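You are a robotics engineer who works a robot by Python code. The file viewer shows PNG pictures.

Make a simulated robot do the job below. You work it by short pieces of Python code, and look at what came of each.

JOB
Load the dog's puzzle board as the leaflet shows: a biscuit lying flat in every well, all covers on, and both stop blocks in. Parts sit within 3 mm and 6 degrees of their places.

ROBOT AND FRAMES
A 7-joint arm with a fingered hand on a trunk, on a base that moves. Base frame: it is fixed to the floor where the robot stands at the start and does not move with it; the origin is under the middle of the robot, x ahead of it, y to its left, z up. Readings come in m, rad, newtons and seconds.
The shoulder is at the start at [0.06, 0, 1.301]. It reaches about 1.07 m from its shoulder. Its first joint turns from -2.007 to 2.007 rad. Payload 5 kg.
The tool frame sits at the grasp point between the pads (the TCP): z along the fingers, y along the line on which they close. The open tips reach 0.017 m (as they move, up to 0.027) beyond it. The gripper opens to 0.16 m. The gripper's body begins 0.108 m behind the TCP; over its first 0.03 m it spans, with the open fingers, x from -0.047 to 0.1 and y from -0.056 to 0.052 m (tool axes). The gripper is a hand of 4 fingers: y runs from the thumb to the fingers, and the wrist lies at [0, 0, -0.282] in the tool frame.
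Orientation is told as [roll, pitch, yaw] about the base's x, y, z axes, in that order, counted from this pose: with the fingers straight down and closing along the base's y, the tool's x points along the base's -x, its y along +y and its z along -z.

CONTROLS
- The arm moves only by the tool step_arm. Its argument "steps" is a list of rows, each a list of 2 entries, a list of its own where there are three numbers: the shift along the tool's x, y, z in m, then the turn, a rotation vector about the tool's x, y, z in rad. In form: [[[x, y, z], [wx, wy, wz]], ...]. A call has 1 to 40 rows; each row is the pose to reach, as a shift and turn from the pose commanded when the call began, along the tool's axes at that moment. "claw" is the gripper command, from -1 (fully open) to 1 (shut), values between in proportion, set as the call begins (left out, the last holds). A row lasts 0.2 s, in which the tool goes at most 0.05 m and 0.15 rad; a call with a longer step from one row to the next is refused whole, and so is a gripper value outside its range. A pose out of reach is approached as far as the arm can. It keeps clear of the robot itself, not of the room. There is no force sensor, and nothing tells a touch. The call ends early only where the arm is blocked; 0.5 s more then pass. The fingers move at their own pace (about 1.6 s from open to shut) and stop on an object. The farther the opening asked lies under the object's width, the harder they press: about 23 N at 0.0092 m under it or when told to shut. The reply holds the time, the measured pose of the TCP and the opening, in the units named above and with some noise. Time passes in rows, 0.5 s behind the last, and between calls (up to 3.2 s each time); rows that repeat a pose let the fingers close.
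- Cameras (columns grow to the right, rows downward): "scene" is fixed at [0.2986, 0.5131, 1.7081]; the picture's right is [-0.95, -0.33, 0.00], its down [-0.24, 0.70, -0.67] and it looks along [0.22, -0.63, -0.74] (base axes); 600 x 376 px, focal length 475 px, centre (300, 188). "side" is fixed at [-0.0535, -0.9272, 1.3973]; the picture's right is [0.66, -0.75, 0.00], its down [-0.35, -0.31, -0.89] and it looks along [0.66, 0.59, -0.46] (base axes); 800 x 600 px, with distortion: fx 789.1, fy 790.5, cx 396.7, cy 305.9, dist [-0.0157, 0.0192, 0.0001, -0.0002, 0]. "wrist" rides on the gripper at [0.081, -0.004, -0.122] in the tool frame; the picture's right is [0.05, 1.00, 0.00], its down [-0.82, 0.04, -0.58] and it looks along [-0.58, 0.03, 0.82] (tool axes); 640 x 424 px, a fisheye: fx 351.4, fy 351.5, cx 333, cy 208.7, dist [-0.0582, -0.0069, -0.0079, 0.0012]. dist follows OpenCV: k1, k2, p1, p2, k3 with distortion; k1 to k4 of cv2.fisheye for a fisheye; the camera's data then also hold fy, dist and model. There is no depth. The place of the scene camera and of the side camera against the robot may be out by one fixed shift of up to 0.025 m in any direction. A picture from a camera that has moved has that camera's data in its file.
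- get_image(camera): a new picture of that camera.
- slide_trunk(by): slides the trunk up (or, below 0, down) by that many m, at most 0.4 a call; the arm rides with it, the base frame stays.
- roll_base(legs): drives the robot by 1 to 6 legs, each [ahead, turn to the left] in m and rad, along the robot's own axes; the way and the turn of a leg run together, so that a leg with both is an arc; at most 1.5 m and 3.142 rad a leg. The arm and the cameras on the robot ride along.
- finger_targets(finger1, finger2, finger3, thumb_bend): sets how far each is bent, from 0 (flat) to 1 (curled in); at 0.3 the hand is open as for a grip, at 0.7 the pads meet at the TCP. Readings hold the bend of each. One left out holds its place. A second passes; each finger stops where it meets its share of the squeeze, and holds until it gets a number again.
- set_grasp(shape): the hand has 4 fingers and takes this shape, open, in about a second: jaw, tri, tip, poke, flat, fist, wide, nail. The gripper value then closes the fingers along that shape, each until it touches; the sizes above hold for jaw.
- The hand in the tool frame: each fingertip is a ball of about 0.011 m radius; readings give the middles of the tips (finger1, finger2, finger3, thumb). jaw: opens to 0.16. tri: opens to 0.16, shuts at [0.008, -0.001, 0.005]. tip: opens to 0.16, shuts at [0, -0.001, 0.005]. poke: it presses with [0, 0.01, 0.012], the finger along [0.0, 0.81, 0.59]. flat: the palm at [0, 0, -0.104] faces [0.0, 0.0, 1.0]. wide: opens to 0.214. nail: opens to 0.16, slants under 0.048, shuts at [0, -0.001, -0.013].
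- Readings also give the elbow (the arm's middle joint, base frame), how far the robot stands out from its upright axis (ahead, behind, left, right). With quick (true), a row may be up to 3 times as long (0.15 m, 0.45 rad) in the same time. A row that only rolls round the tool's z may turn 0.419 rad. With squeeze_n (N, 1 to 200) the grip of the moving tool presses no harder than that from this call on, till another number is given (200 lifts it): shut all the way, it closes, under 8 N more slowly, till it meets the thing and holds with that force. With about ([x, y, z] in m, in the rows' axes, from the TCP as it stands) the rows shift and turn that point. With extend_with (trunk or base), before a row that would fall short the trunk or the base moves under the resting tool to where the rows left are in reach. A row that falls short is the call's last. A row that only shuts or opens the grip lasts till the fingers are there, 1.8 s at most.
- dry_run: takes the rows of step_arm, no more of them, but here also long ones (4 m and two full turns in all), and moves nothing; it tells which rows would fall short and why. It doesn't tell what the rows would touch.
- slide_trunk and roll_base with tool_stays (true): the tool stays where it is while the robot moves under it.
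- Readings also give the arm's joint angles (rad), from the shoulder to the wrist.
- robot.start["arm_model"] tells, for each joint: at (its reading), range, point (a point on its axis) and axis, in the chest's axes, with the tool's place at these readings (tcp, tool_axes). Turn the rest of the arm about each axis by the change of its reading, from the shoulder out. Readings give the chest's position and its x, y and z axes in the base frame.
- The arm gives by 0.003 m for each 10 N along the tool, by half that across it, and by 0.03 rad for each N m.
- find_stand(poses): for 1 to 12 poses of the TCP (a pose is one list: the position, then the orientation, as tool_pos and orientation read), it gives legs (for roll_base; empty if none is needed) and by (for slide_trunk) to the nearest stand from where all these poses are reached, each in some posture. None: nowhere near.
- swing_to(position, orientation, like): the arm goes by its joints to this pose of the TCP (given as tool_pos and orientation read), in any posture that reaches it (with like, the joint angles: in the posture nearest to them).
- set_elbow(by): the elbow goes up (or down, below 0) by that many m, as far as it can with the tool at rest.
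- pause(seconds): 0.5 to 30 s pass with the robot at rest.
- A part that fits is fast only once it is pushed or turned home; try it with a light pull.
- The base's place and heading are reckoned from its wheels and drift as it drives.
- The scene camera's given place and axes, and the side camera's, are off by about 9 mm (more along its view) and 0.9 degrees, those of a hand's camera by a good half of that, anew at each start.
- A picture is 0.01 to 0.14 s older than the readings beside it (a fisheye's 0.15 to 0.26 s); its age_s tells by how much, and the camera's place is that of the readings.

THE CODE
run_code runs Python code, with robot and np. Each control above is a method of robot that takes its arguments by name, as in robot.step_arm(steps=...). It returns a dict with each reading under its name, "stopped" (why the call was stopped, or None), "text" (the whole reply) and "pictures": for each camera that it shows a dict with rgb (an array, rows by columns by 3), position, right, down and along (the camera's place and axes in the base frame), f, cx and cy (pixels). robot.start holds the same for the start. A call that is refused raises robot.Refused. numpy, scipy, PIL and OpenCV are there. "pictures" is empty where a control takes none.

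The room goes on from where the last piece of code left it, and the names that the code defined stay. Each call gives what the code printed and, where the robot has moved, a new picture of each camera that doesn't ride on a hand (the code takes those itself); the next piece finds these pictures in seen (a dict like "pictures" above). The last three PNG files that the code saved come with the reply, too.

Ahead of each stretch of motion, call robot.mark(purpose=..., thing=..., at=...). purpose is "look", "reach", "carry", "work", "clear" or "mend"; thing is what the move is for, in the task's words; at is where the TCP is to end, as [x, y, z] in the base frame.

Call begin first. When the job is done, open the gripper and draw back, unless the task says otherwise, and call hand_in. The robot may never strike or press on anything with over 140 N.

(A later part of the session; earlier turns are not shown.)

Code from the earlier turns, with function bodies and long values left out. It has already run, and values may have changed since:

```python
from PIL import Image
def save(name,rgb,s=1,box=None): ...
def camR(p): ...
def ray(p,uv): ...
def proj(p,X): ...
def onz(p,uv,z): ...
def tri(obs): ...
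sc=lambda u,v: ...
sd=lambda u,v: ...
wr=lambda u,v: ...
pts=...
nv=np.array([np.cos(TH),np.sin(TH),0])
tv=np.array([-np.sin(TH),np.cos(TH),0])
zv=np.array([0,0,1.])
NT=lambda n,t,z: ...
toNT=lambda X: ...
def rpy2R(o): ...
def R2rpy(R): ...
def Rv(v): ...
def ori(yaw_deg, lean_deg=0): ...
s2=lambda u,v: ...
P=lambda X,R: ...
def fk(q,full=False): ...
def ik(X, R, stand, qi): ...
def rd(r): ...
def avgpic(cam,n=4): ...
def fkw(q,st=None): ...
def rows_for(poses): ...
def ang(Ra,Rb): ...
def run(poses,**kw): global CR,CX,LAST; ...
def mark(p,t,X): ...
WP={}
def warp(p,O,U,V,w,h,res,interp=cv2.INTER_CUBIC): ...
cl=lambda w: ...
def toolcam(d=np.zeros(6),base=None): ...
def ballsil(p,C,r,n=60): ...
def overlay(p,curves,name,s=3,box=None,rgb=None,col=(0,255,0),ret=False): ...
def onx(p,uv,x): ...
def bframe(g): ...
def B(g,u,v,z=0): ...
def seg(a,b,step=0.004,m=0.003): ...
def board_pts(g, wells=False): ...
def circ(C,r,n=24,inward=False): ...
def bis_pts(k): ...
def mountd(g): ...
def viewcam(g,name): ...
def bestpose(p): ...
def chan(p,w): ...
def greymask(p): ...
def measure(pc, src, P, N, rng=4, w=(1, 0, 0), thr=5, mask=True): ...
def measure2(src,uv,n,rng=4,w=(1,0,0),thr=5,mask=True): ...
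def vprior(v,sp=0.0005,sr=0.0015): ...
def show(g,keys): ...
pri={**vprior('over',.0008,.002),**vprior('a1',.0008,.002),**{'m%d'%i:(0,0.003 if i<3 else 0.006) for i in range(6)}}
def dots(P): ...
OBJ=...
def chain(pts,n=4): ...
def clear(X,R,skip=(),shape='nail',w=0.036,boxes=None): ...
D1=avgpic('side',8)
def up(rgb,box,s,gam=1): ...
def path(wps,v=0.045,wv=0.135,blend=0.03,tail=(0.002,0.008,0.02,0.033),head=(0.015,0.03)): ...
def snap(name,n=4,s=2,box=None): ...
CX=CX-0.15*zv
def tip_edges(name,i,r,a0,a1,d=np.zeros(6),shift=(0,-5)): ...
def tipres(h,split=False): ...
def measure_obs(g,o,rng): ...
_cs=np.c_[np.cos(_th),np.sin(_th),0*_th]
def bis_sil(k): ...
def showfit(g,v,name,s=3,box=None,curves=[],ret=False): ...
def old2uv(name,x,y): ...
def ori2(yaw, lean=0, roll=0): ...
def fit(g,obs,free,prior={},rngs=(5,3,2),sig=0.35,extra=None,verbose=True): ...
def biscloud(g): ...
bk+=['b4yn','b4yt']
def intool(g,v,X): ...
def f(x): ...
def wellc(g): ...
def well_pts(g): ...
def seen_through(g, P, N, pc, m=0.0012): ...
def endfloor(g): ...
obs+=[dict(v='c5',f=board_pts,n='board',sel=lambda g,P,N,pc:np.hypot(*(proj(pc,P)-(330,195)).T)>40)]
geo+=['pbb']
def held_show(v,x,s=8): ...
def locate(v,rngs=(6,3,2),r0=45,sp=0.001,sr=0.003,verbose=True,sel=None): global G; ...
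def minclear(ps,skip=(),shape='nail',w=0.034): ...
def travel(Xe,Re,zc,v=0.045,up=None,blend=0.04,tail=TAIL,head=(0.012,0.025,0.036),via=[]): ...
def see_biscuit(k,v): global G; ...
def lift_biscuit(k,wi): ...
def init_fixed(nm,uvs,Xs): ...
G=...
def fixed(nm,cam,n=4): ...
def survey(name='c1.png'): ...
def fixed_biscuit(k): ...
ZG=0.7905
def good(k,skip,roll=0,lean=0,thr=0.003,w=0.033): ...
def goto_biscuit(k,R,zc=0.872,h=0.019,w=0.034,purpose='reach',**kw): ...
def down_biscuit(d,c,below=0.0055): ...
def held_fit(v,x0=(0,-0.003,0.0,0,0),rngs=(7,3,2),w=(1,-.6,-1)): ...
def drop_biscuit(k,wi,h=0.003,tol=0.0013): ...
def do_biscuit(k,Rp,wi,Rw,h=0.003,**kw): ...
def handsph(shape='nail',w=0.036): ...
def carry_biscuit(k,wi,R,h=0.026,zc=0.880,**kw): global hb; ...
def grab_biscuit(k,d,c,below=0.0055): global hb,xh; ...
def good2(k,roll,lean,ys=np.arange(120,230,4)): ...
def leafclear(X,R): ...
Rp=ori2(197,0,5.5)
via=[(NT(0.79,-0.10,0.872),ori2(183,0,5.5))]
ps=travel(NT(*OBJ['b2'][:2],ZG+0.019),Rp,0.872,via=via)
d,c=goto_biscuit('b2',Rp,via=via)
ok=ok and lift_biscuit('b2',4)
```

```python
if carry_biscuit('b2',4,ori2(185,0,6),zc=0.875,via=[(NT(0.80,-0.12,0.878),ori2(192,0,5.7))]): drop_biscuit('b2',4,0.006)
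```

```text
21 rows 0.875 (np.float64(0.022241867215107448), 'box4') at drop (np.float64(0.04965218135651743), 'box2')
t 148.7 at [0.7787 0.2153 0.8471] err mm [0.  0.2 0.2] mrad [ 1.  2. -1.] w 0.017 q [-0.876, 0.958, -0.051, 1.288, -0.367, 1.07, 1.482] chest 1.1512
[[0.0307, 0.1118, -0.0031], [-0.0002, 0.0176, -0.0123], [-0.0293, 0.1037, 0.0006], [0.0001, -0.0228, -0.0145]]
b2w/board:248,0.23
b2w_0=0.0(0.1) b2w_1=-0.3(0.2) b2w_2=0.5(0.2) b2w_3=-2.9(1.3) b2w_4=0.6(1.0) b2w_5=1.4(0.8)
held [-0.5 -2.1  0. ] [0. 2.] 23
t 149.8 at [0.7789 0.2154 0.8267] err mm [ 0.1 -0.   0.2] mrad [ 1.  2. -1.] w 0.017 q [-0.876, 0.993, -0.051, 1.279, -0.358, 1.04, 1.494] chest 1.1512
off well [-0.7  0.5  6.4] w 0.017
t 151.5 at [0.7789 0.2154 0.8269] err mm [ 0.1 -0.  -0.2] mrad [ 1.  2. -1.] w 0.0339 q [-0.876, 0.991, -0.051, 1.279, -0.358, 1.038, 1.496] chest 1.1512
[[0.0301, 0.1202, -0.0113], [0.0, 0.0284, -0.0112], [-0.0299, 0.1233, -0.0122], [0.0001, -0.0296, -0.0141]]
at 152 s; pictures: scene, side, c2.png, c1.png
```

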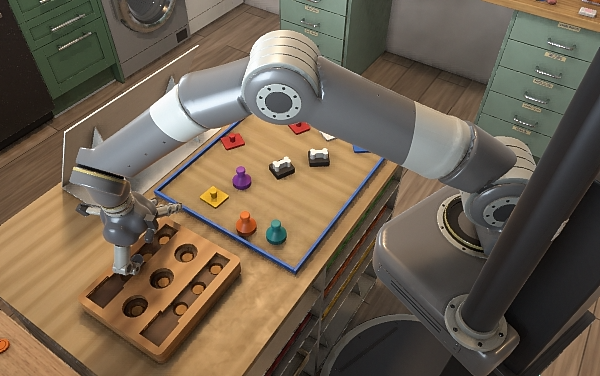

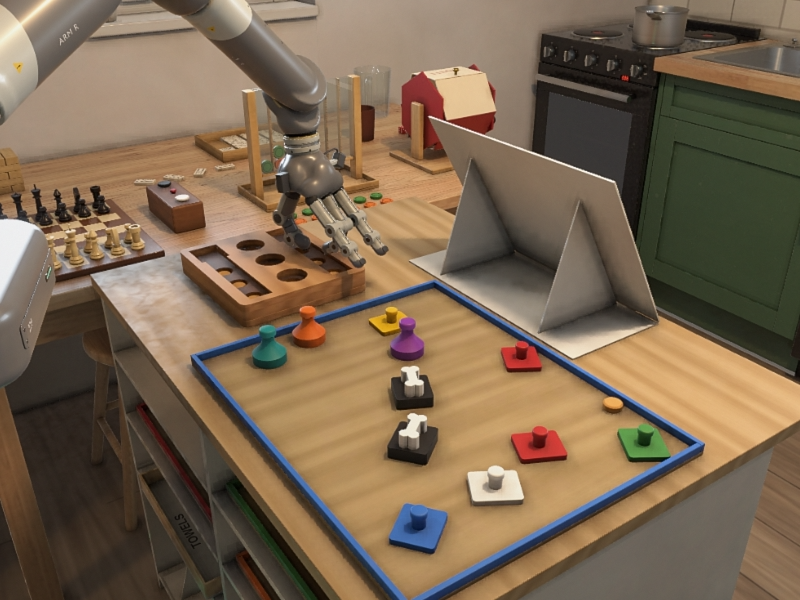

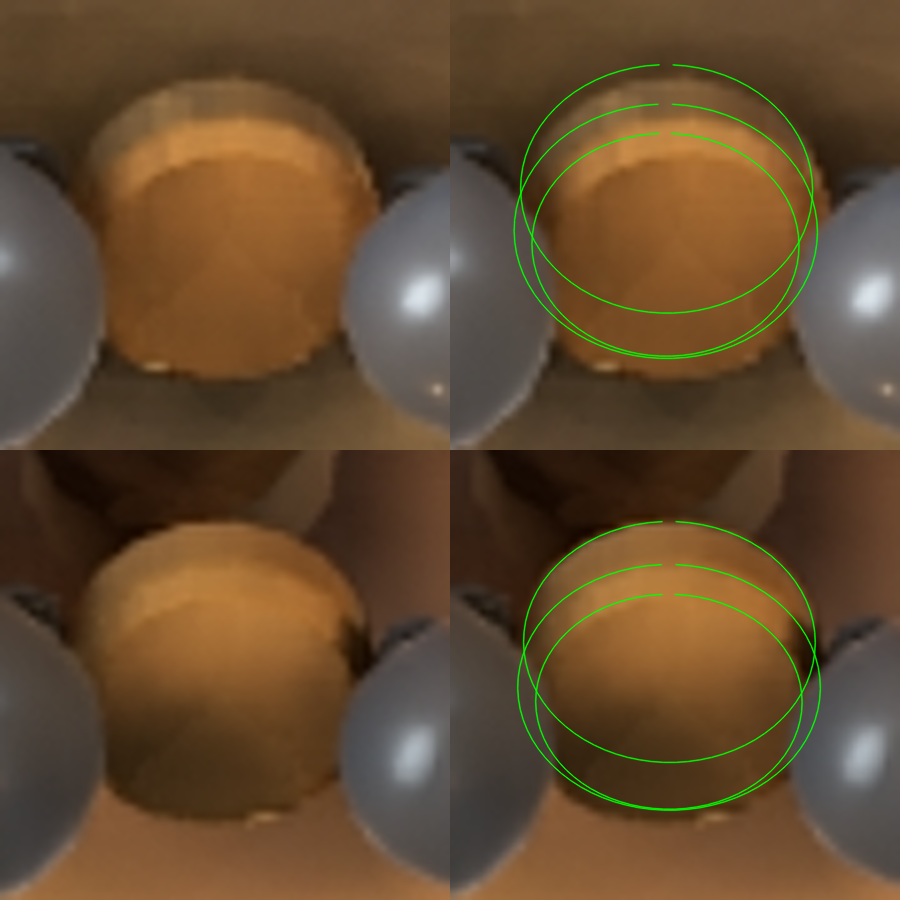

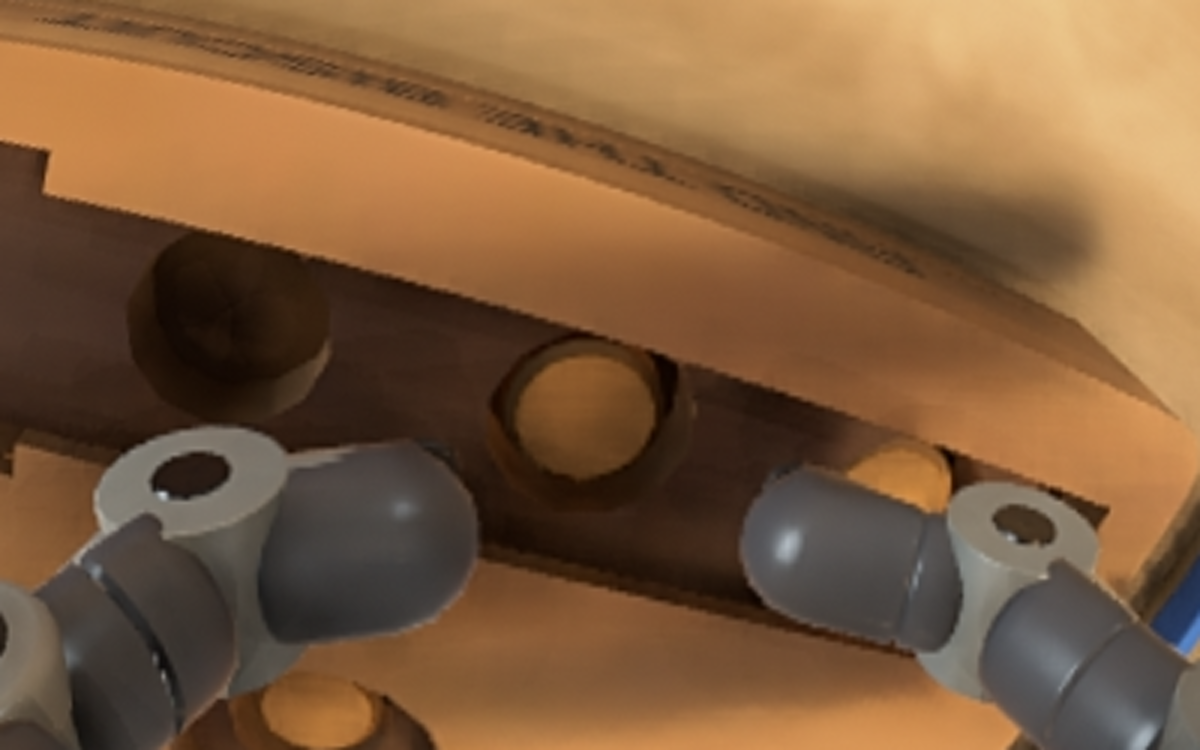

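```python
Rp=ori2(169,3,6.5); via=[(NT(0.81,-0.15,0.872),ori2(176,2,6.3))]
ps=travel(NT(*OBJ['b3'][:2],ZG+0.019),Rp,0.872,via=via); print(min(leafclear(*p) for p in ps),robot.dry_run(steps=rows_for(ps+[(NT(*OBJ['b3'][:2],ZG),Rp)]))['text'][:30])
d,c=goto_biscuit('b3',Rp,via=via)
```

```text
0.042363017528366506 every row is in reach
fingerti
22 rows, clearance (np.float64(0.016378637111476045), 'box0') at grip (np.float64(0.00688496209677705), 'box3')
t 156.2 at [ 0.8933 -0.3711  0.811 ] err mm [ 1.2 -1.4  1.4] mrad [-2.  1. -3.] w 0.0339 q [-0.042, 1.276, -0.122, 0.756, -0.293, 1.196, 0.826] chest 1.1521
b3h/b3:27,0.57
b3 seen at [ 0.8921 -0.3687  0.7954] from map mm [ 0.1 -0.2] in tool [-1.1 -3.2 14.7]
at 156 s; pictures: scene, side, c1.png
```

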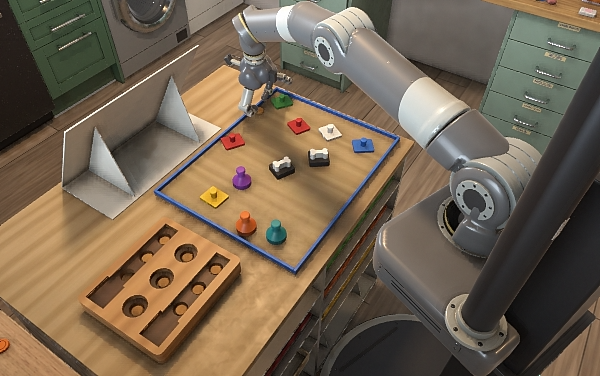

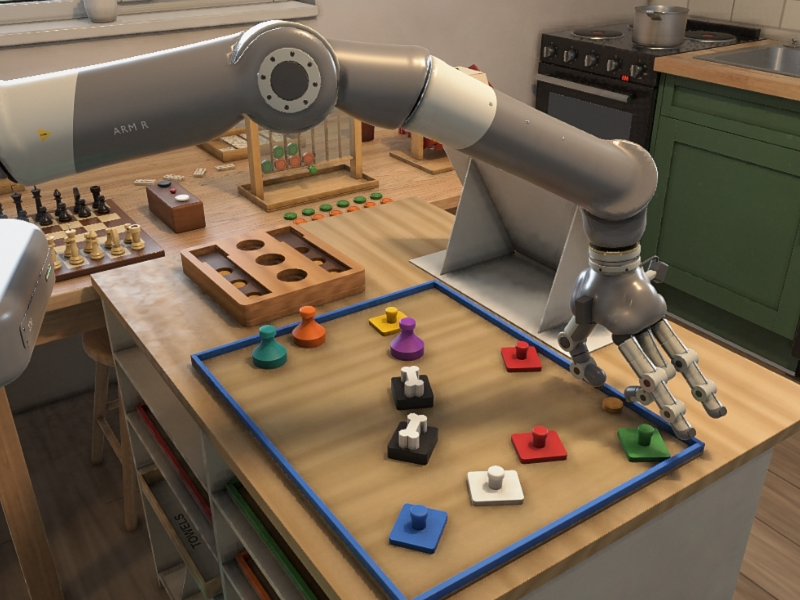

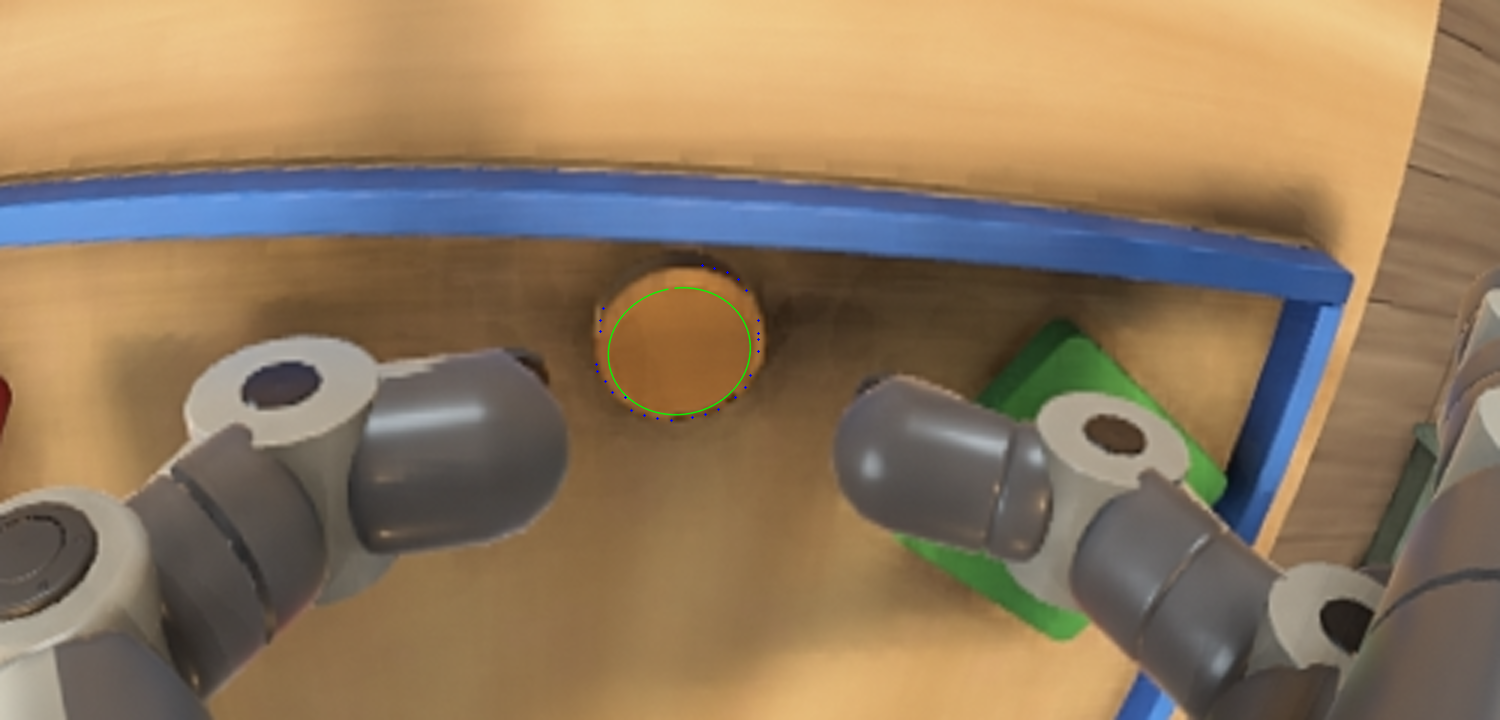

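```python
ok=grab_biscuit('b3',d,c,0.0054); print(ok)
if ok and carry_biscuit('b3',5,ori2(172,3,6.5),zc=0.875,via=[(NT(0.81,-0.15,0.878),ori2(170,3,6.5))]): drop_biscuit('b3',5,0.0065)
```

```text
t 157.3 at [ 0.8914 -0.3697  0.7892] err mm [-0.3 -0.3 -0. ] mrad [-2.  2. -2.] w 0.0339 q [-0.042, 1.311, -0.12, 0.742, -0.286, 1.171, 0.838] chest 1.1521
t 158.8 at [ 0.891  -0.3692  0.7893] err mm [-0.7  0.2  0.1] mrad [-5.  2. -2.] w 0.0178 q [-0.042, 1.309, -0.12, 0.742, -0.286, 1.171, 0.838] chest 1.1521
[[0.0306, 0.1137, -0.005], [-0.0003, 0.0173, -0.012], [-0.0303, 0.1148, -0.0064], [-0.0003, -0.0233, -0.0138]]
True
25 rows 0.875 (np.float64(0.021532632666322982), 'box4') at drop (np.float64(0.10382528280279035), 'box2')
t 164.2 at [0.7777 0.2737 0.8476] err mm [0.5 1.2 0.7] mrad [2. 2. 0.] w 0.0167 q [-1.004, 1.016, -0.134, 1.178, -0.316, 1.119, 1.738] chest 1.1519
[[0.0293, 0.0988, 0.0021], [-0.0003, 0.0173, -0.012], [-0.0296, 0.0996, 0.0017], [-0.0003, -0.0233, -0.0138]]
b3w/board:264,0.24
b3w_0=-0.7(0.1) b3w_1=0.1(0.1) b3w_2=-1.1(0.2) b3w_3=-1.4(1.1) b3w_4=0.8(1.2) b3w_5=1.3(0.9)
held [ 1.1 -2.2 -0. ] [0. 0.] 32
t 165.3 at [0.7774 0.2712 0.8273] err mm [ 0.5 -0.8 -0.3] mrad [2. 2. 0.] w 0.0167 q [-1.002, 1.047, -0.133, 1.175, -0.304, 1.087, 1.752] chest 1.1519
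off well [0.7 0.5 6.6] w 0.0167
t 166.9 at [0.7776 0.2726 0.8288] err mm [0.7 0.6 0.6] mrad [ 0. -1.  0.] w 0.0339 q [-1.002, 1.047, -0.133, 1.173, -0.305, 1.087, 1.751] chest 1.1519
[[0.0305, 0.1238, -0.0139], [0.0007, 0.0272, -0.0125], [-0.03, 0.1245, -0.0139], [-0.0001, -0.0298, -0.0141]]
at 167 s; pictures: scene, side, c2.png, c1.png
```

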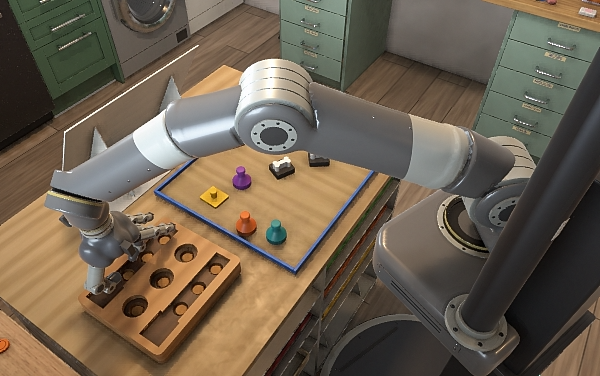

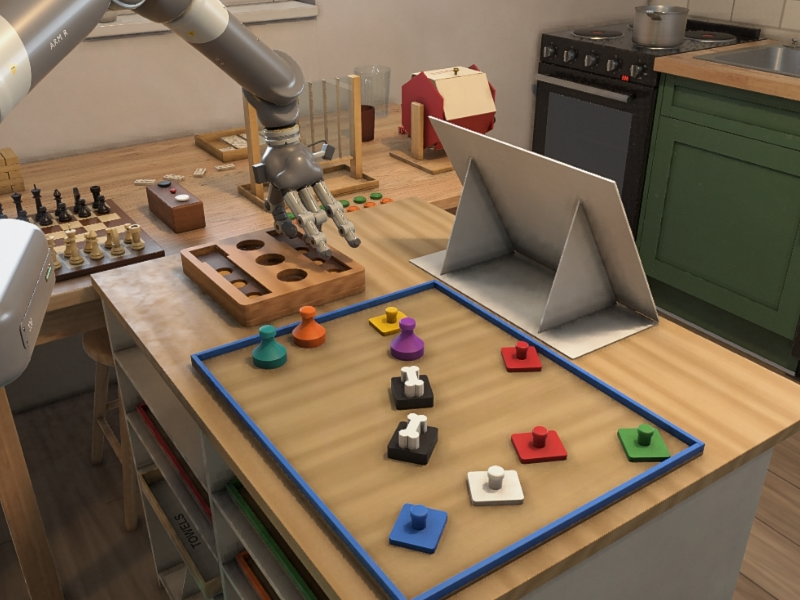

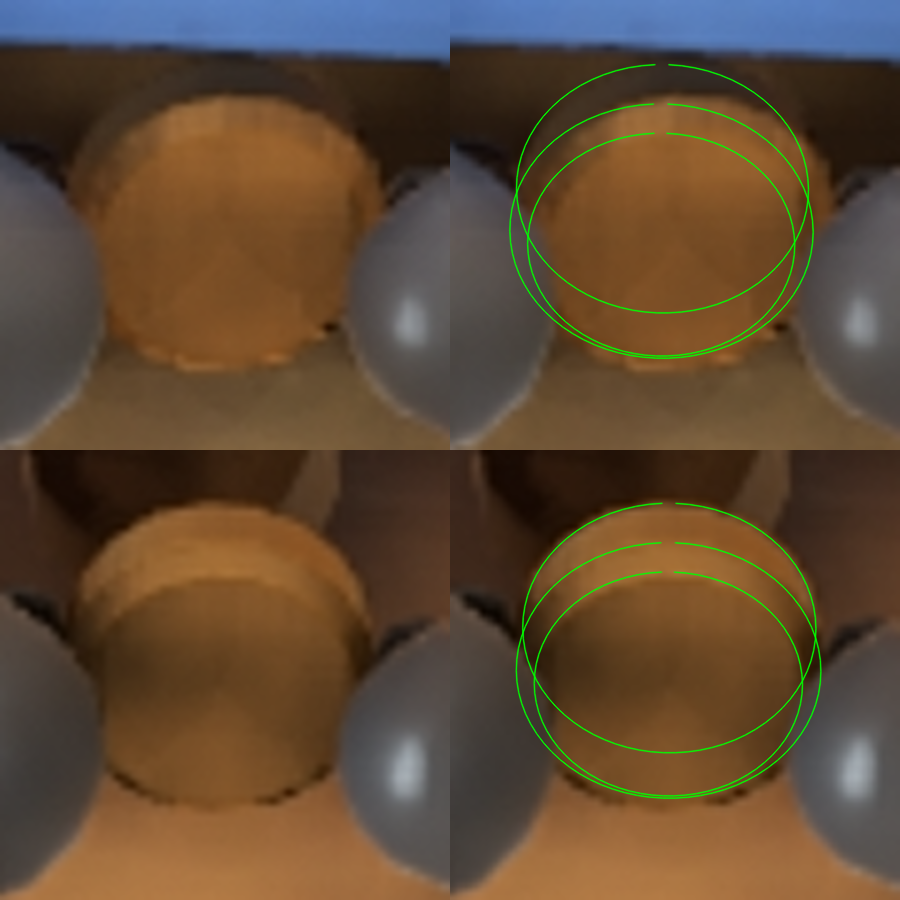

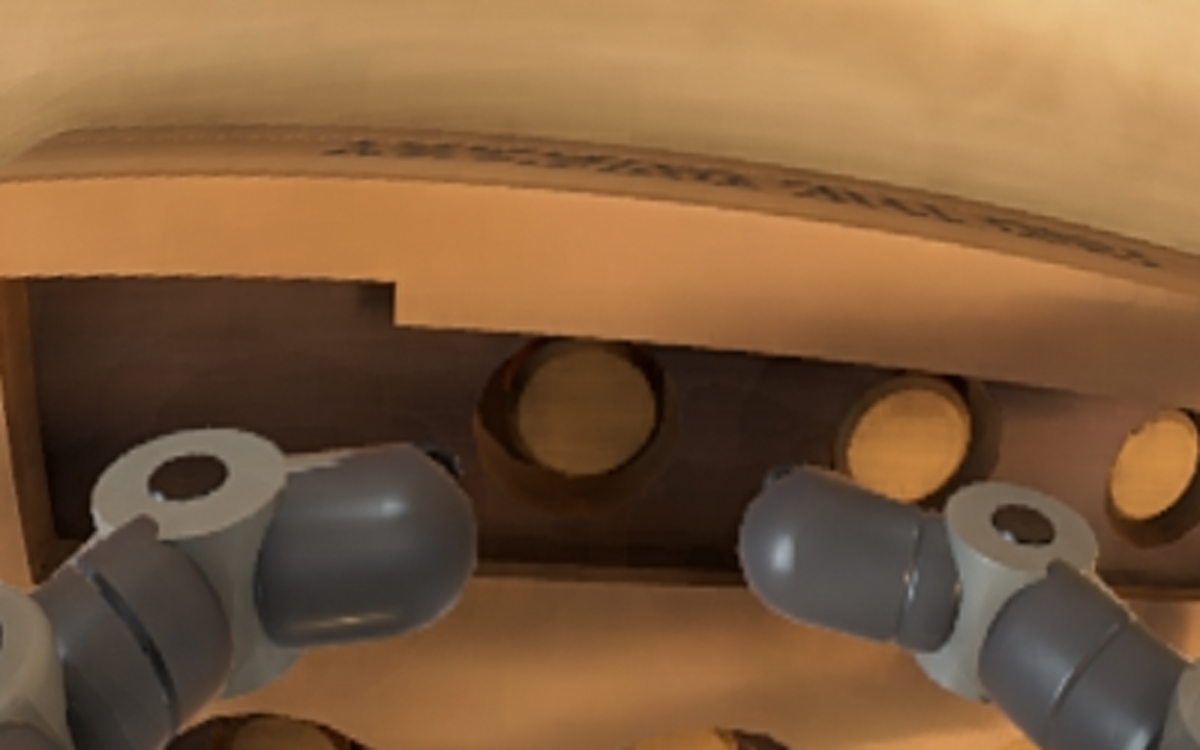

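```python
import time; t0=time.time()
bv=['c5','c6','b9w','b6w','b6y','b7w','b7y','b9y','b4w','b4y','b5w','b5y','b1w','b1y','b2w','b2y','b3w','b3y']
WP['b9far']=WP['b9w']; sel45=lambda g,P,N,pc:np.hypot(*(proj(pc,P)-(330,195)).T)>45
bv=['c5','b6w','b6y','b7w','b9w','b4w','b5w','b5y','b1w','b1y','b2w','b3w','b3y']
o2=[o for o in obs if 'sil' in o and o['v'] in('a2','a4','a5','c1','a1','over')]+[dict(v=v,f=board_pts,n='board') for v in('over','a1','a2')]+[dict(v=v,f=board_pts,n='board',sel=sel45) for v in bv]
p2={k:v for k,v in pri.items() if not k.startswith('a3')}
for v in bv: p2.update(vprior(v,0.0006,0.002))
G=fit(G,o2,geo+bk+list(p2),p2,rngs=(3,),extra=tipres,verbose=False); show(G,geo); show(G,['m%d'%i for i in range(6)]); print(time.time()-t0)
Image.fromarray(np.vstack([np.hstack([up(WP['a4']['rgb'],(50,0,170,100),7),up(WP['b2h']['rgb'],(80,30,200,130),7)]),np.hstack([up(WP['b9h']['rgb'],(440,40,600,160),5.25),up(WP['a4']['rgb'],(200,250,360,370),5.25)])])).save('c1.png')
Image.fromarray(np.hstack([up(D1['rgb'],(380,400,540,560),5),up(D1['rgb'],(245,295,345,375),10)])).save('c2.png')
```

```text
cn=701.7(0.3) ct=244.9(0.2) zb=820.9(0.4) yaw=16.4(0.9) Lh=116.9(0.1) Le=59.7(0.1) we=26.1(0.0) wl=19.9(0.0) off=75.8(0.1) ps=77.9(0.1) rs=25.8(0.0) zk=796.0(0.6) rk=12.4(0.1) hk=10.2(0.2) pbk=0.9(0.1) pbb=0.1(0.0)
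m0=-2.6(0.3) m1=-0.5(0.2) m2=-1.3(0.4) m3=-2.9(0.6) m4=2.7(0.6) m5=1.7(1.0)
35.43330192565918
at 167 s; pictures: c1.png, c2.png
```

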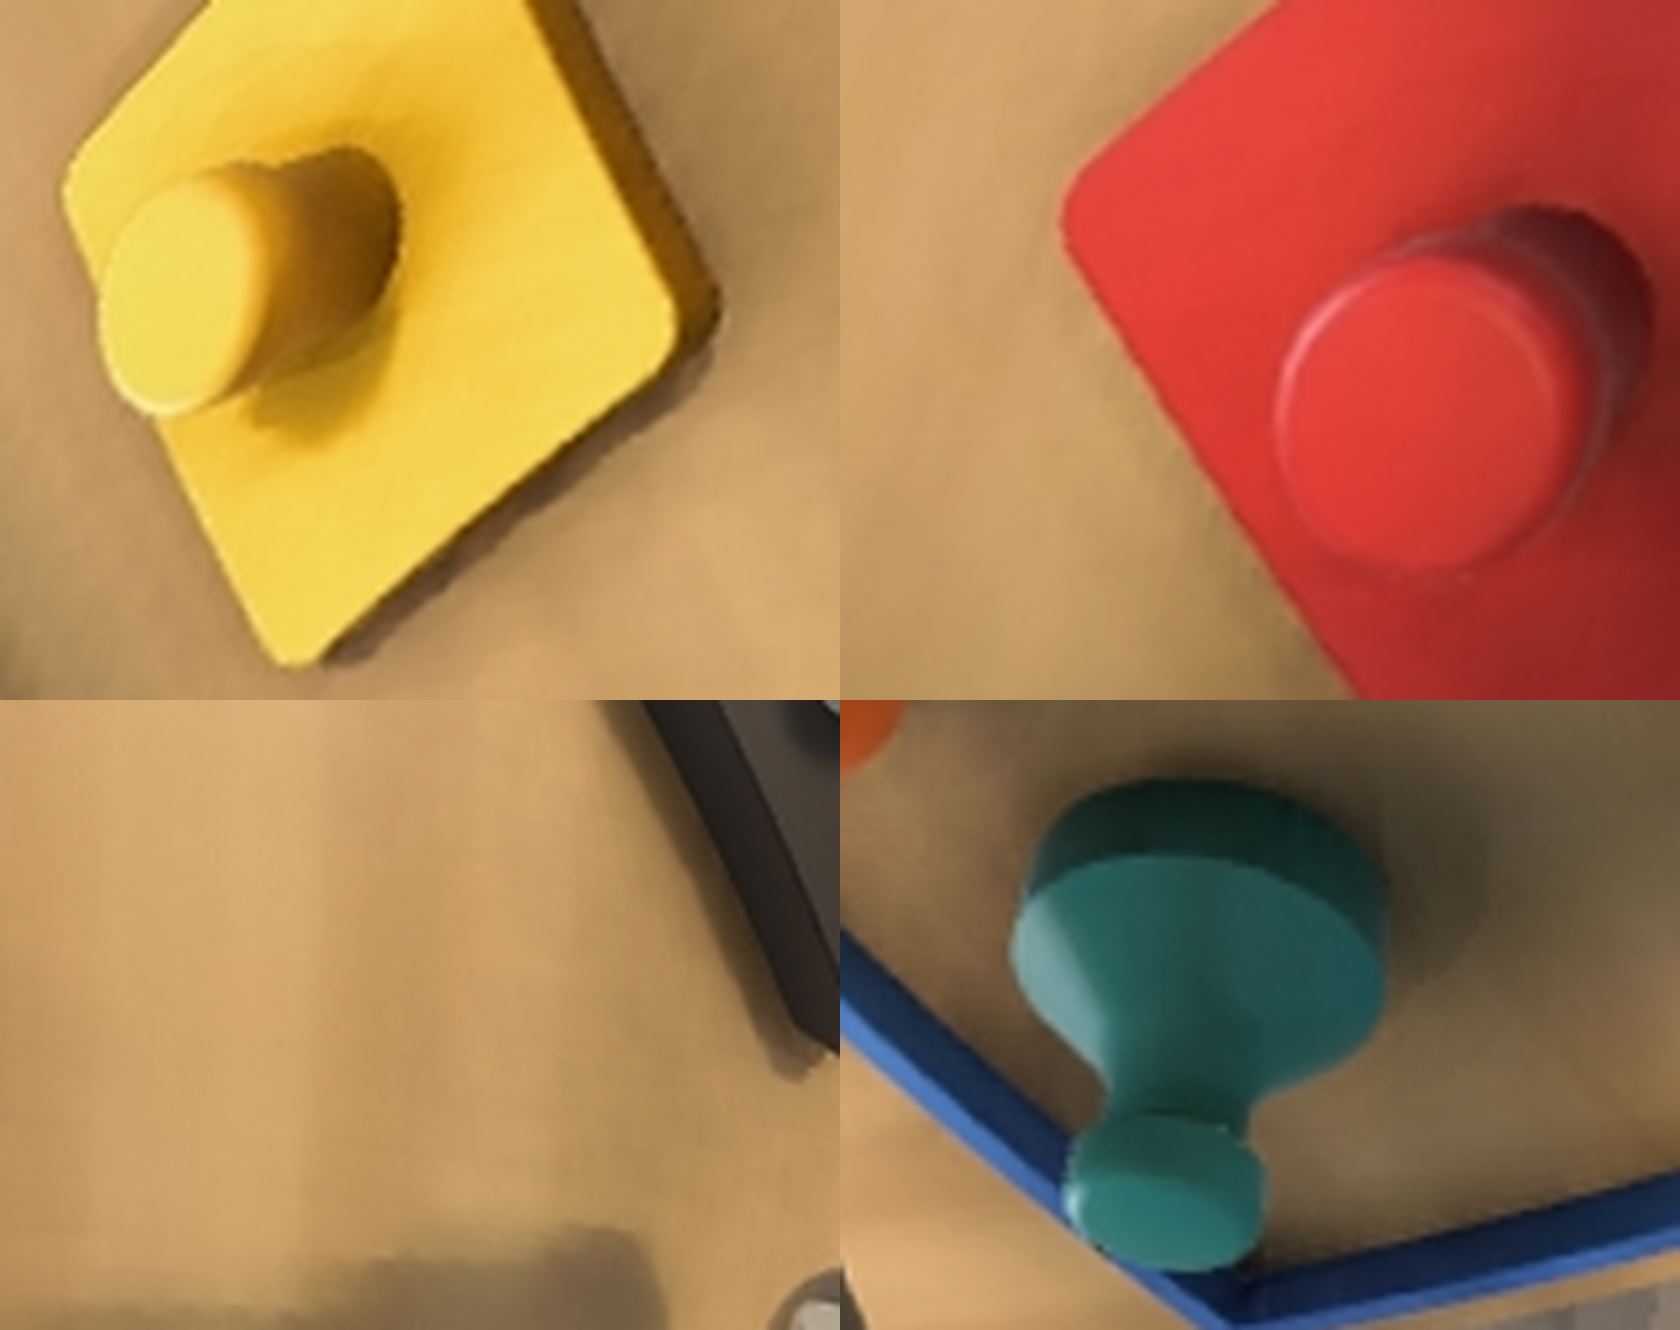

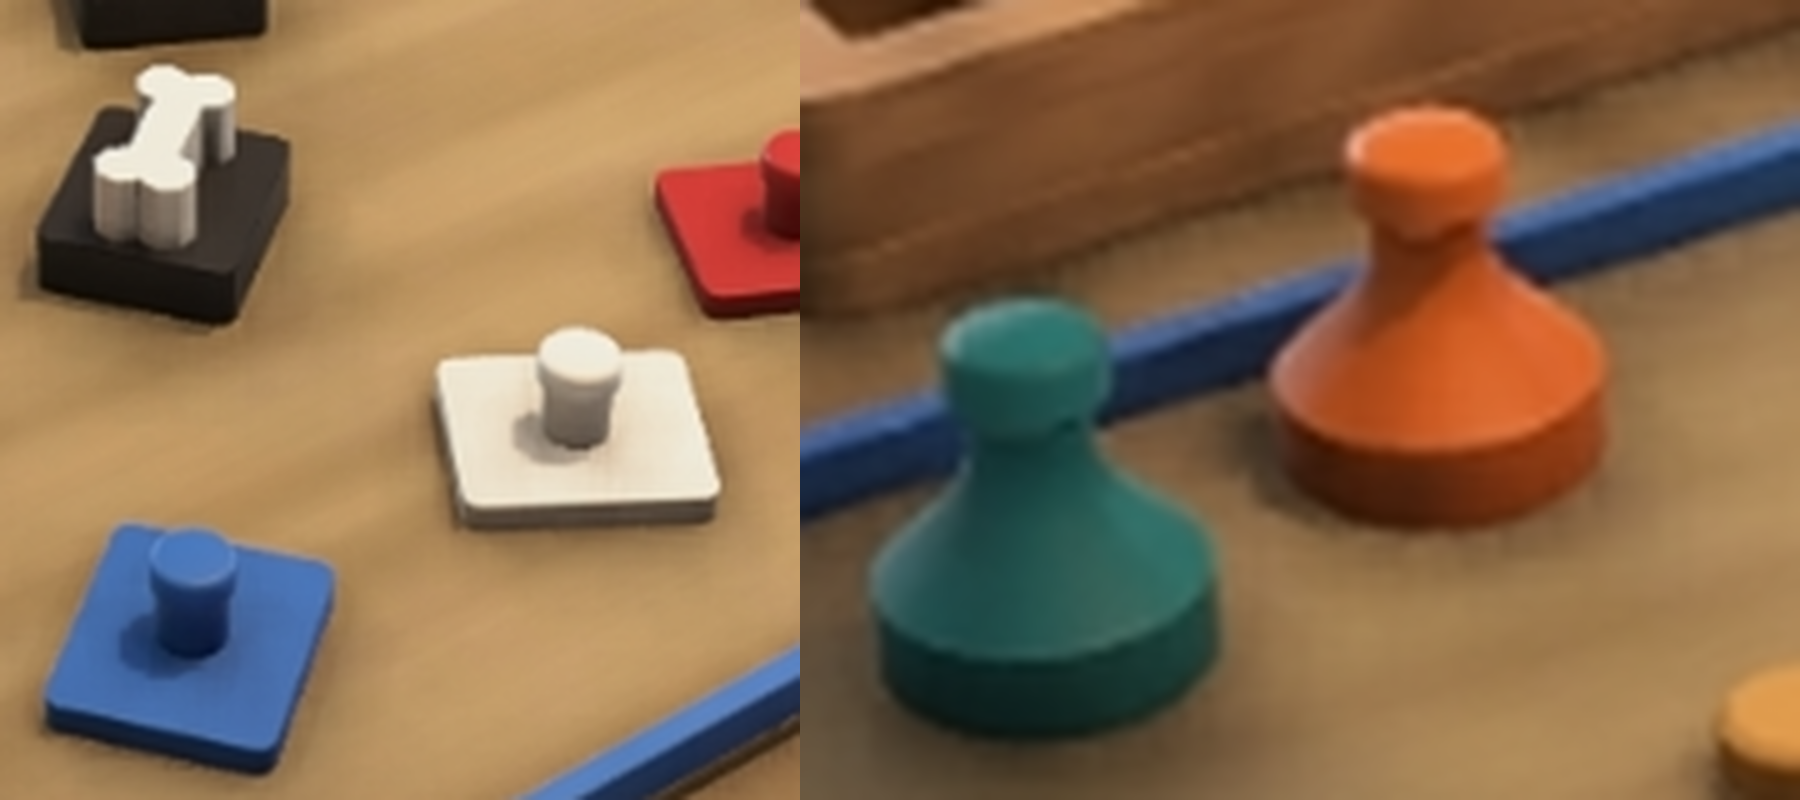

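```python
CH={'red':(1,-1.25,0),'green':(-0.8,1,0),'blue':(-0.52,0,1),'yellow':(0.3,0.35,-1),'white':(-0.52,0,1),'blk':(-0.5,0,0),'teal':(-0.8,1,0),'purple':(0,-0.8,1),'orange':(1,-1.25,0)}
chof=lambda k:CH[k.rstrip('12')]
G.update(sL=0.057,sW=0.049,sh=0.007,kL=0.055,kW=0.049,kh=0.016,zt=0.7857,sK=0.029,sr=0.0098,kK=0.036)
def ang_from(x0,y0,x1,y1): return np.arctan2(-(x1-x0),-(y1-y0))   # angle of a line in the rectified picture, from n toward t
for k,a in dict(yellow=ang_from(731,384,735,283),red2=ang_from(1127,235,1045,184),green=ang_from(1527,253,1441,199),red1=ang_from(1326,401,1369,316),white=ang_from(1370,552,1422,473),blue=ang_from(1442,790,1374,713),blk1=ang_from(1112,546,1021,500),blk2=ang_from(1242,660,1173,580)).items():
    G[k+'n'],G[k+'t'],G[k+'a']=OBJ[k][0],OBJ[k][1],a
def oframe(g,k):
    a=g[k+'a']; ex=np.cos(a)*nv+np.sin(a)*tv; return NT(g[k+'n'],g[k+'t'],g['zt']),np.c_[ex,np.cross(zv,ex),zv]
def dims(g,k): return (g['kL'],g['kW'],g['kh']) if k.startswith('blk') else (g['sL'],g['sW'],g['sh'])
def box_edges(O,R,L,W,h,cp,m=0.006,n=12):
    P=[];N=[]; c=R.T@(cp-O)
    for ax,sg in((0,1),(0,-1),(1,1),(1,-1)):
        half=(L/2,W/2); p=np.zeros((n,3)); p[:,ax]=sg*half[ax]; p[:,1-ax]=np.linspace(-1,1,n)*(half[1-ax]-m); p[:,2]=0 if sg*c[ax]>half[ax] else h
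        d=np.zeros((n,3)); d[:,ax]=sg; P.append(O+p@R.T); N.append(d@R.T)
    return np.vstack(P),np.vstack(N)
def box_obs(k,v,g,**kw):
    cp=viewcam(g,v)['position']; f=lambda g:box_edges(*oframe(g,k),*dims(g,k),cp)
    def sel(g,P,N,pc):
        O,R=oframe(g,k); blk=k.startswith('blk'); top=g['kK' if blk else 'sK']
        ax=np.vstack([O+R@[x,0,z] for z in np.linspace(0.008,top,8) for x in((-.018,0,.018) if blk else(0,))]); d=ray(pc,proj(pc,P)); w=ax[None]-pc['position']
        return np.linalg.norm(np.cross(d[:,None,:],w),axis=2).min(1)>0.013
    return dict(dict(v=v,f=f,n=k,w=chof(k),thr=4,sel=sel,mask=False,pb='pbs' if not k.startswith('blk') else 'pbx'),**kw)
SL=['yellow','red2','green','red1','white','blue']; BK=['blk1','blk2']
vv={'yellow':['over','a4','a5','D1','S1'],'red2':['over','D1'],'green':['over','D1','S1'],'red1':['a1','D1','S1'],'white':['a1','D1','S1'],'blue':['a1','c1','b9h','D1','S1'],'blk1':['over','a1','a2','D1','S1'],'blk2':['a1','D1','S1']}
vv['blue'].remove('b9h')
o3=[box_obs(k,v,G) for k in vv for v in vv[k]]; fr=[k+a for k in vv for a in'nta']+['sL','sW','sh','kL','kW','kh','pbs','pbx']
G=fit(G,o3,fr,{'pbs':(0,0.0005),'pbx':(0,0.0003)},rngs=(4,3,2)); show(G,fr)
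print({k:round(np.degrees(G[k+'a']),1) for k in vv})
def wire(g,k):
    O,R=oframe(g,k); L,W,h=dims(g,k); sq=np.array([(1,1),(1,-1),(-1,-1),(-1,1),(1,1)])*[L/2,W/2]; sq=np.vstack([sq[i]+(sq[i+1]-sq[i])*s for i in range(4) for s in np.linspace(0,1,6)])
    out=[O+np.c_[sq,np.full(len(sq),z)]@R.T for z in(0,h)]
    if k.startswith('blk'): out.append(O+np.array([(x,y,g['kK']) for x,y in((.02,.011),(.02,-.011),(-.02,-.011),(-.02,.011),(.02,.011))])@R.T)
    else: out+=[O+(_cs*g['sr']+g['sK']*zv)@R.T]
    return out
Image.fromarray(np.hstack([showfit(G,'a4',None,6,(50,0,170,110),wire(G,'yellow'),True),showfit(G,'a2',None,6,(455,30,575,140),wire(G,'blk1'),True)])).save('c1.png')
showfit(G,'D1','c2.png',5,(360,295,690,565),sum([wire(G,k) for k in vv],[]))
```

```text
over/yellow:45,1.10 a4/yellow:24,0.95 a5/yellow:37,0.28 D1/yellow:27,0.35 S1/yellow:41,0.60 over/red2:48,0.58 D1/red2:28,0.22 over/green:41,0.51 D1/green:28,0.70 S1/green:32,0.54 a1/red1:42,0.15 D1/red1:39,0.37 S1/red1:41,0.47 a1/white:42,0.16 D1/white:41,0.11 S1/white:41,0.30 a1/blue:41,0.40 c1/blue:14,0.66 D1/blue:37,0.70 S1/blue:42,0.29 over/blk1:38,0.19 a1/blk1:36,0.20 a2/blk1:38,0.12 D1/blk1:36,0.23 S1/blk1:27,0.08 a1/blk2:33,0.11 D1/blk2:37,0.26 S1/blk2:19,0.26
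yellown=780.1(0.2) yellowt=-17.9(0.1) yellowa=-83.5(7.8) red2n=873.6(0.2) red2t=-212.1(0.3) red2a=1016.9(11.5) greenn=862.2(0.3) greent=-446.0(0.3) greena=984.6(16.4) red1n=753.7(0.2) red1t=-375.4(0.2) red1a=-458.1(11.3) whiten=661.4(0.2) whitet=-401.4(0.2) whitea=-543.6(9.4) bluen=550.7(0.2) bluet=-405.2(0.2) bluea=680.6(9.5) blk1n=691.1(0.1) blk1t=-195.7(0.1) blk1a=1116.4(5.3) blk2n=628.8(0.2) blk2t=-285.7(0.2) blk2a=656.5(9.1) sL=57.6(0.3) sW=50.1(0.3) sh=7.2(0.2) kL=56.4(0.5) kW=50.5(0.4) kh=14.6(0.4) pbs=-0.4(0.1) pbx=0.0(0.1)
{'yellow': np.float64(-4.8), 'red2': np.float64(58.3), 'green': np.float64(56.4), 'red1': np.float64(-26.2), 'white': np.float64(-31.1), 'blue': np.float64(39.0), 'blk1': np.float64(64.0), 'blk2': np.float64(37.6)}
at 167 s; pictures: c1.png, c2.png
```

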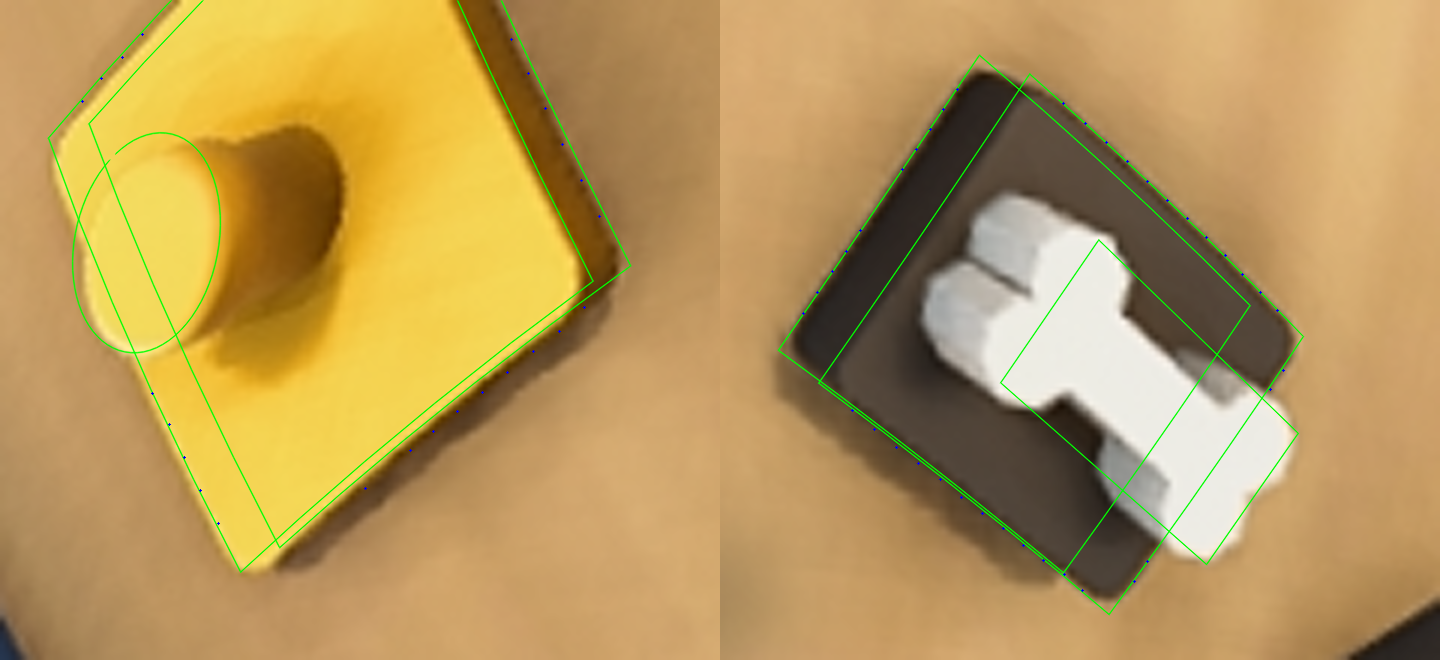

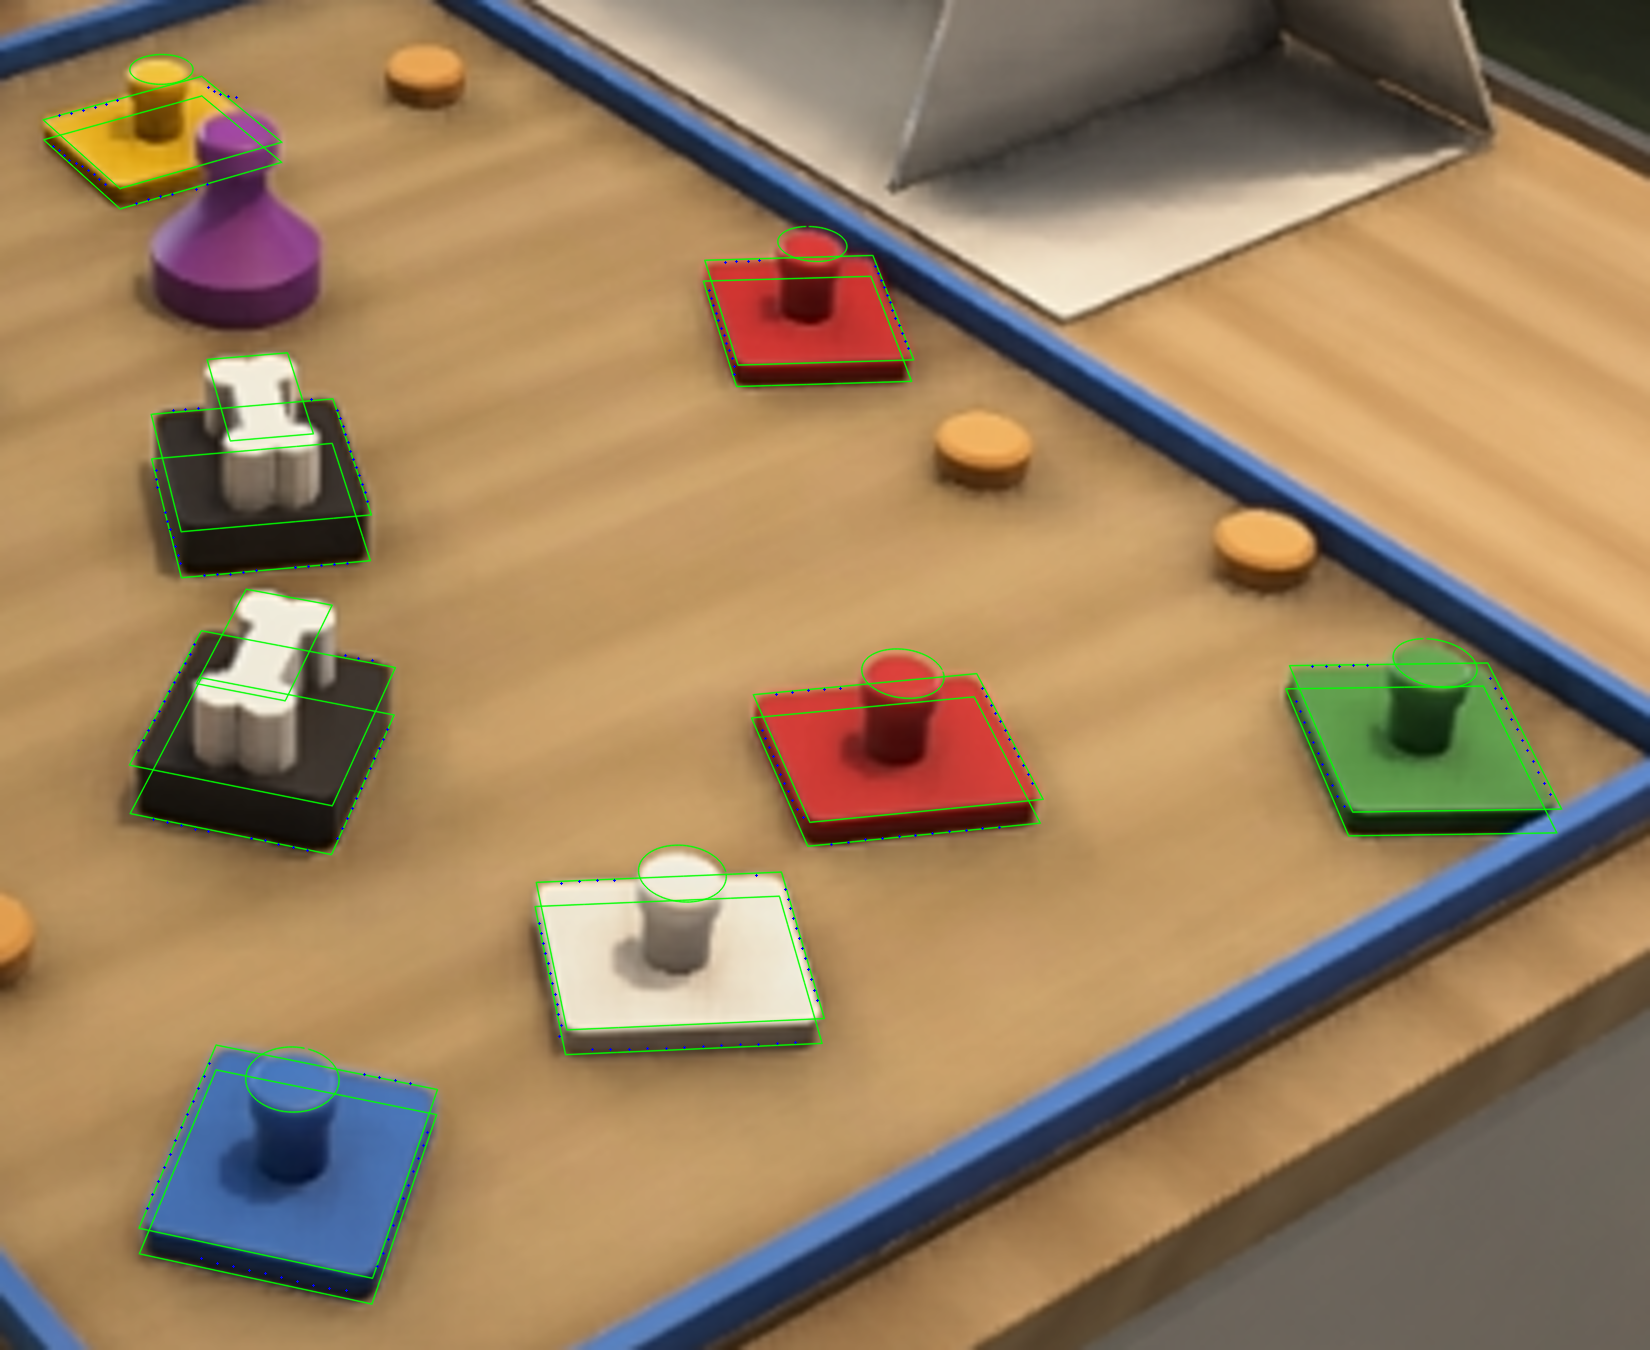

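```python
def fingermask(src,uv,shape='tip',m=0.002):
    pc=toolcam(mountd(G),src); d=ray(pc,uv); tp=src['tips']; f,t=tp[1],tp[3]
    if shape=='tip': S=[chain([(*f,0.0115),(0,f[1]+0.017,-0.014,0.015),(0,f[1]/2+0.045,-0.05,0.018),(0,0.04,-0.11,0.02)],8),chain([(*t,0.013),(0,t[1]-0.014,-0.018,0.017),(0,t[1]/2-0.052,-0.05,0.022),(0,-0.04,-0.11,0.022)],8)]
    else: S=[chain([(*f,0.012),(0,f[1]+0.022,-0.022,0.016),(0,0.07,-0.056,0.018),(0,0.04,-0.11,0.02)],8),chain([(*t,0.013),(0,t[1]-0.0245,-0.0186,0.017),(0,-0.074,-0.054,0.022),(0,-0.04,-0.11,0.022)],8)]
    S+=[chain([(*tp[i],0.013),(tp[i][0],0.098,-0.03,0.017),(tp[i][0],0.078,-0.06,0.019),(tp[i][0],0.05,-0.11,0.02)],8) for i in(0,2)]
    S=np.vstack(S); return (np.linalg.norm(np.cross(d[:,None,:],(S[:,:3]-pc['position'])[None]),axis=2)-S[:,3]).min(1)>m
def wsel(v): return lambda g,P,N,pc:seen_through(g,P,N,pc)&fingermask(WP[v],proj(pc,P),'nail')&(np.hypot(*(proj(pc,P)-(330,195)).T)>40)
wo=[dict(v=v,f=well_pts,n='wells',w=(0.6,0,-1.2),thr=1.5,sel=wsel(v),mask=False,pb='pbw') for v in('c5','b9w','b6w','b7w','b4w','b5w','b1w','b2w')]
G=fit(G,wo,['dz','rw','u1','pw'],{},rngs=(3,2)); show(G,['dz','rw','u1','pw'])
for k in vv: OBJ[k]=(G[k+'n'],G[k+'t'],OBJ[k][2])
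PC=np.array([0,-0.001,0.005]); HG=0.0248; ROLL=2.7
def yawof(a): return np.degrees(a)+76
def grip_pose(g,k,R,hg=HG): return NT(g[k+'n'],g[k+'t'],g['zt']+hg)-R@PC
Rp=ori2(yawof(G['greena']),5,ROLL); Xg=grip_pose(G,'green',Rp); print(toNT(Xg),clear(Xg,Rp,['green'],'tip',0.032),clear(Xg,Rp,['green'],'tipH',0.02))
mark('clear','biscuit',CX+0.06*zv)
run(path([(CX+NT(0,-0.03,0.062),ori2(168,4,4))],tail=(0.006,0.015,0.025),head=(0.012,0.025)))
mark('reach','green slider',Xg)
LAST=robot.set_grasp(shape='tip')
ps=travel(Xg+0.025*zv,Rp,0.885,via=[(NT(0.80,-0.15,0.89),ori2(147,5,3))]); print(len(ps),minclear(ps,['green'],'tip',0.1),min(leafclear(*p) for p in ps),robot.dry_run(steps=rows_for(ps+[(Xg,Rp)]))['text'][:30])
run(ps,claw=cl(0.032),squeeze_n=10); print(LAST['fingertips']); snap('greenh')
```

```text
c5/wells:94,0.49 b9w/wells:59,0.51 b6w/wells:106,0.48 b7w/wells:109,0.66 b4w/wells:92,0.52 b5w/wells:81,0.61 b1w/wells:64,0.48 b2w/wells:59,0.47
dz=12.9(0.1) rw=15.9(0.0) u1=-87.1(0.1) pw=58.0(0.1)
[ 0.86138454 -0.44637312  0.81552237] (np.float64(0.0023831202187111575), 'box3') (np.float64(0.005640829051143048), 'box3')
t 168.3 at [0.7769 0.2401 0.8898] err mm [-0.  -1.9 -0.4] mrad [-3. -3.  3.] w 0.0339 q [-0.948, 0.888, -0.113, 1.306, -0.302, 1.079, 1.763] chest 1.1512
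22 (np.float64(0.024318708167498784), 'box0') 0.07316876399800011 every row is in reach
fingerti
t 173.9 at [ 0.8613 -0.4473  0.84  ] err mm [-0.1 -0.9 -0.5] mrad [ 0. -3.  3.] w 0.0315 q [0.04, 1.278, -0.246, 0.679, -0.166, 1.314, 1.237] chest 1.1508
[[0.0295, 0.1243, -0.0143], [-0.0003, 0.0263, 0.0061], [-0.0301, 0.1237, -0.014], [-0.0006, -0.0295, 0.0038]]
at 174 s; pictures: scene, side, wrist.png
```

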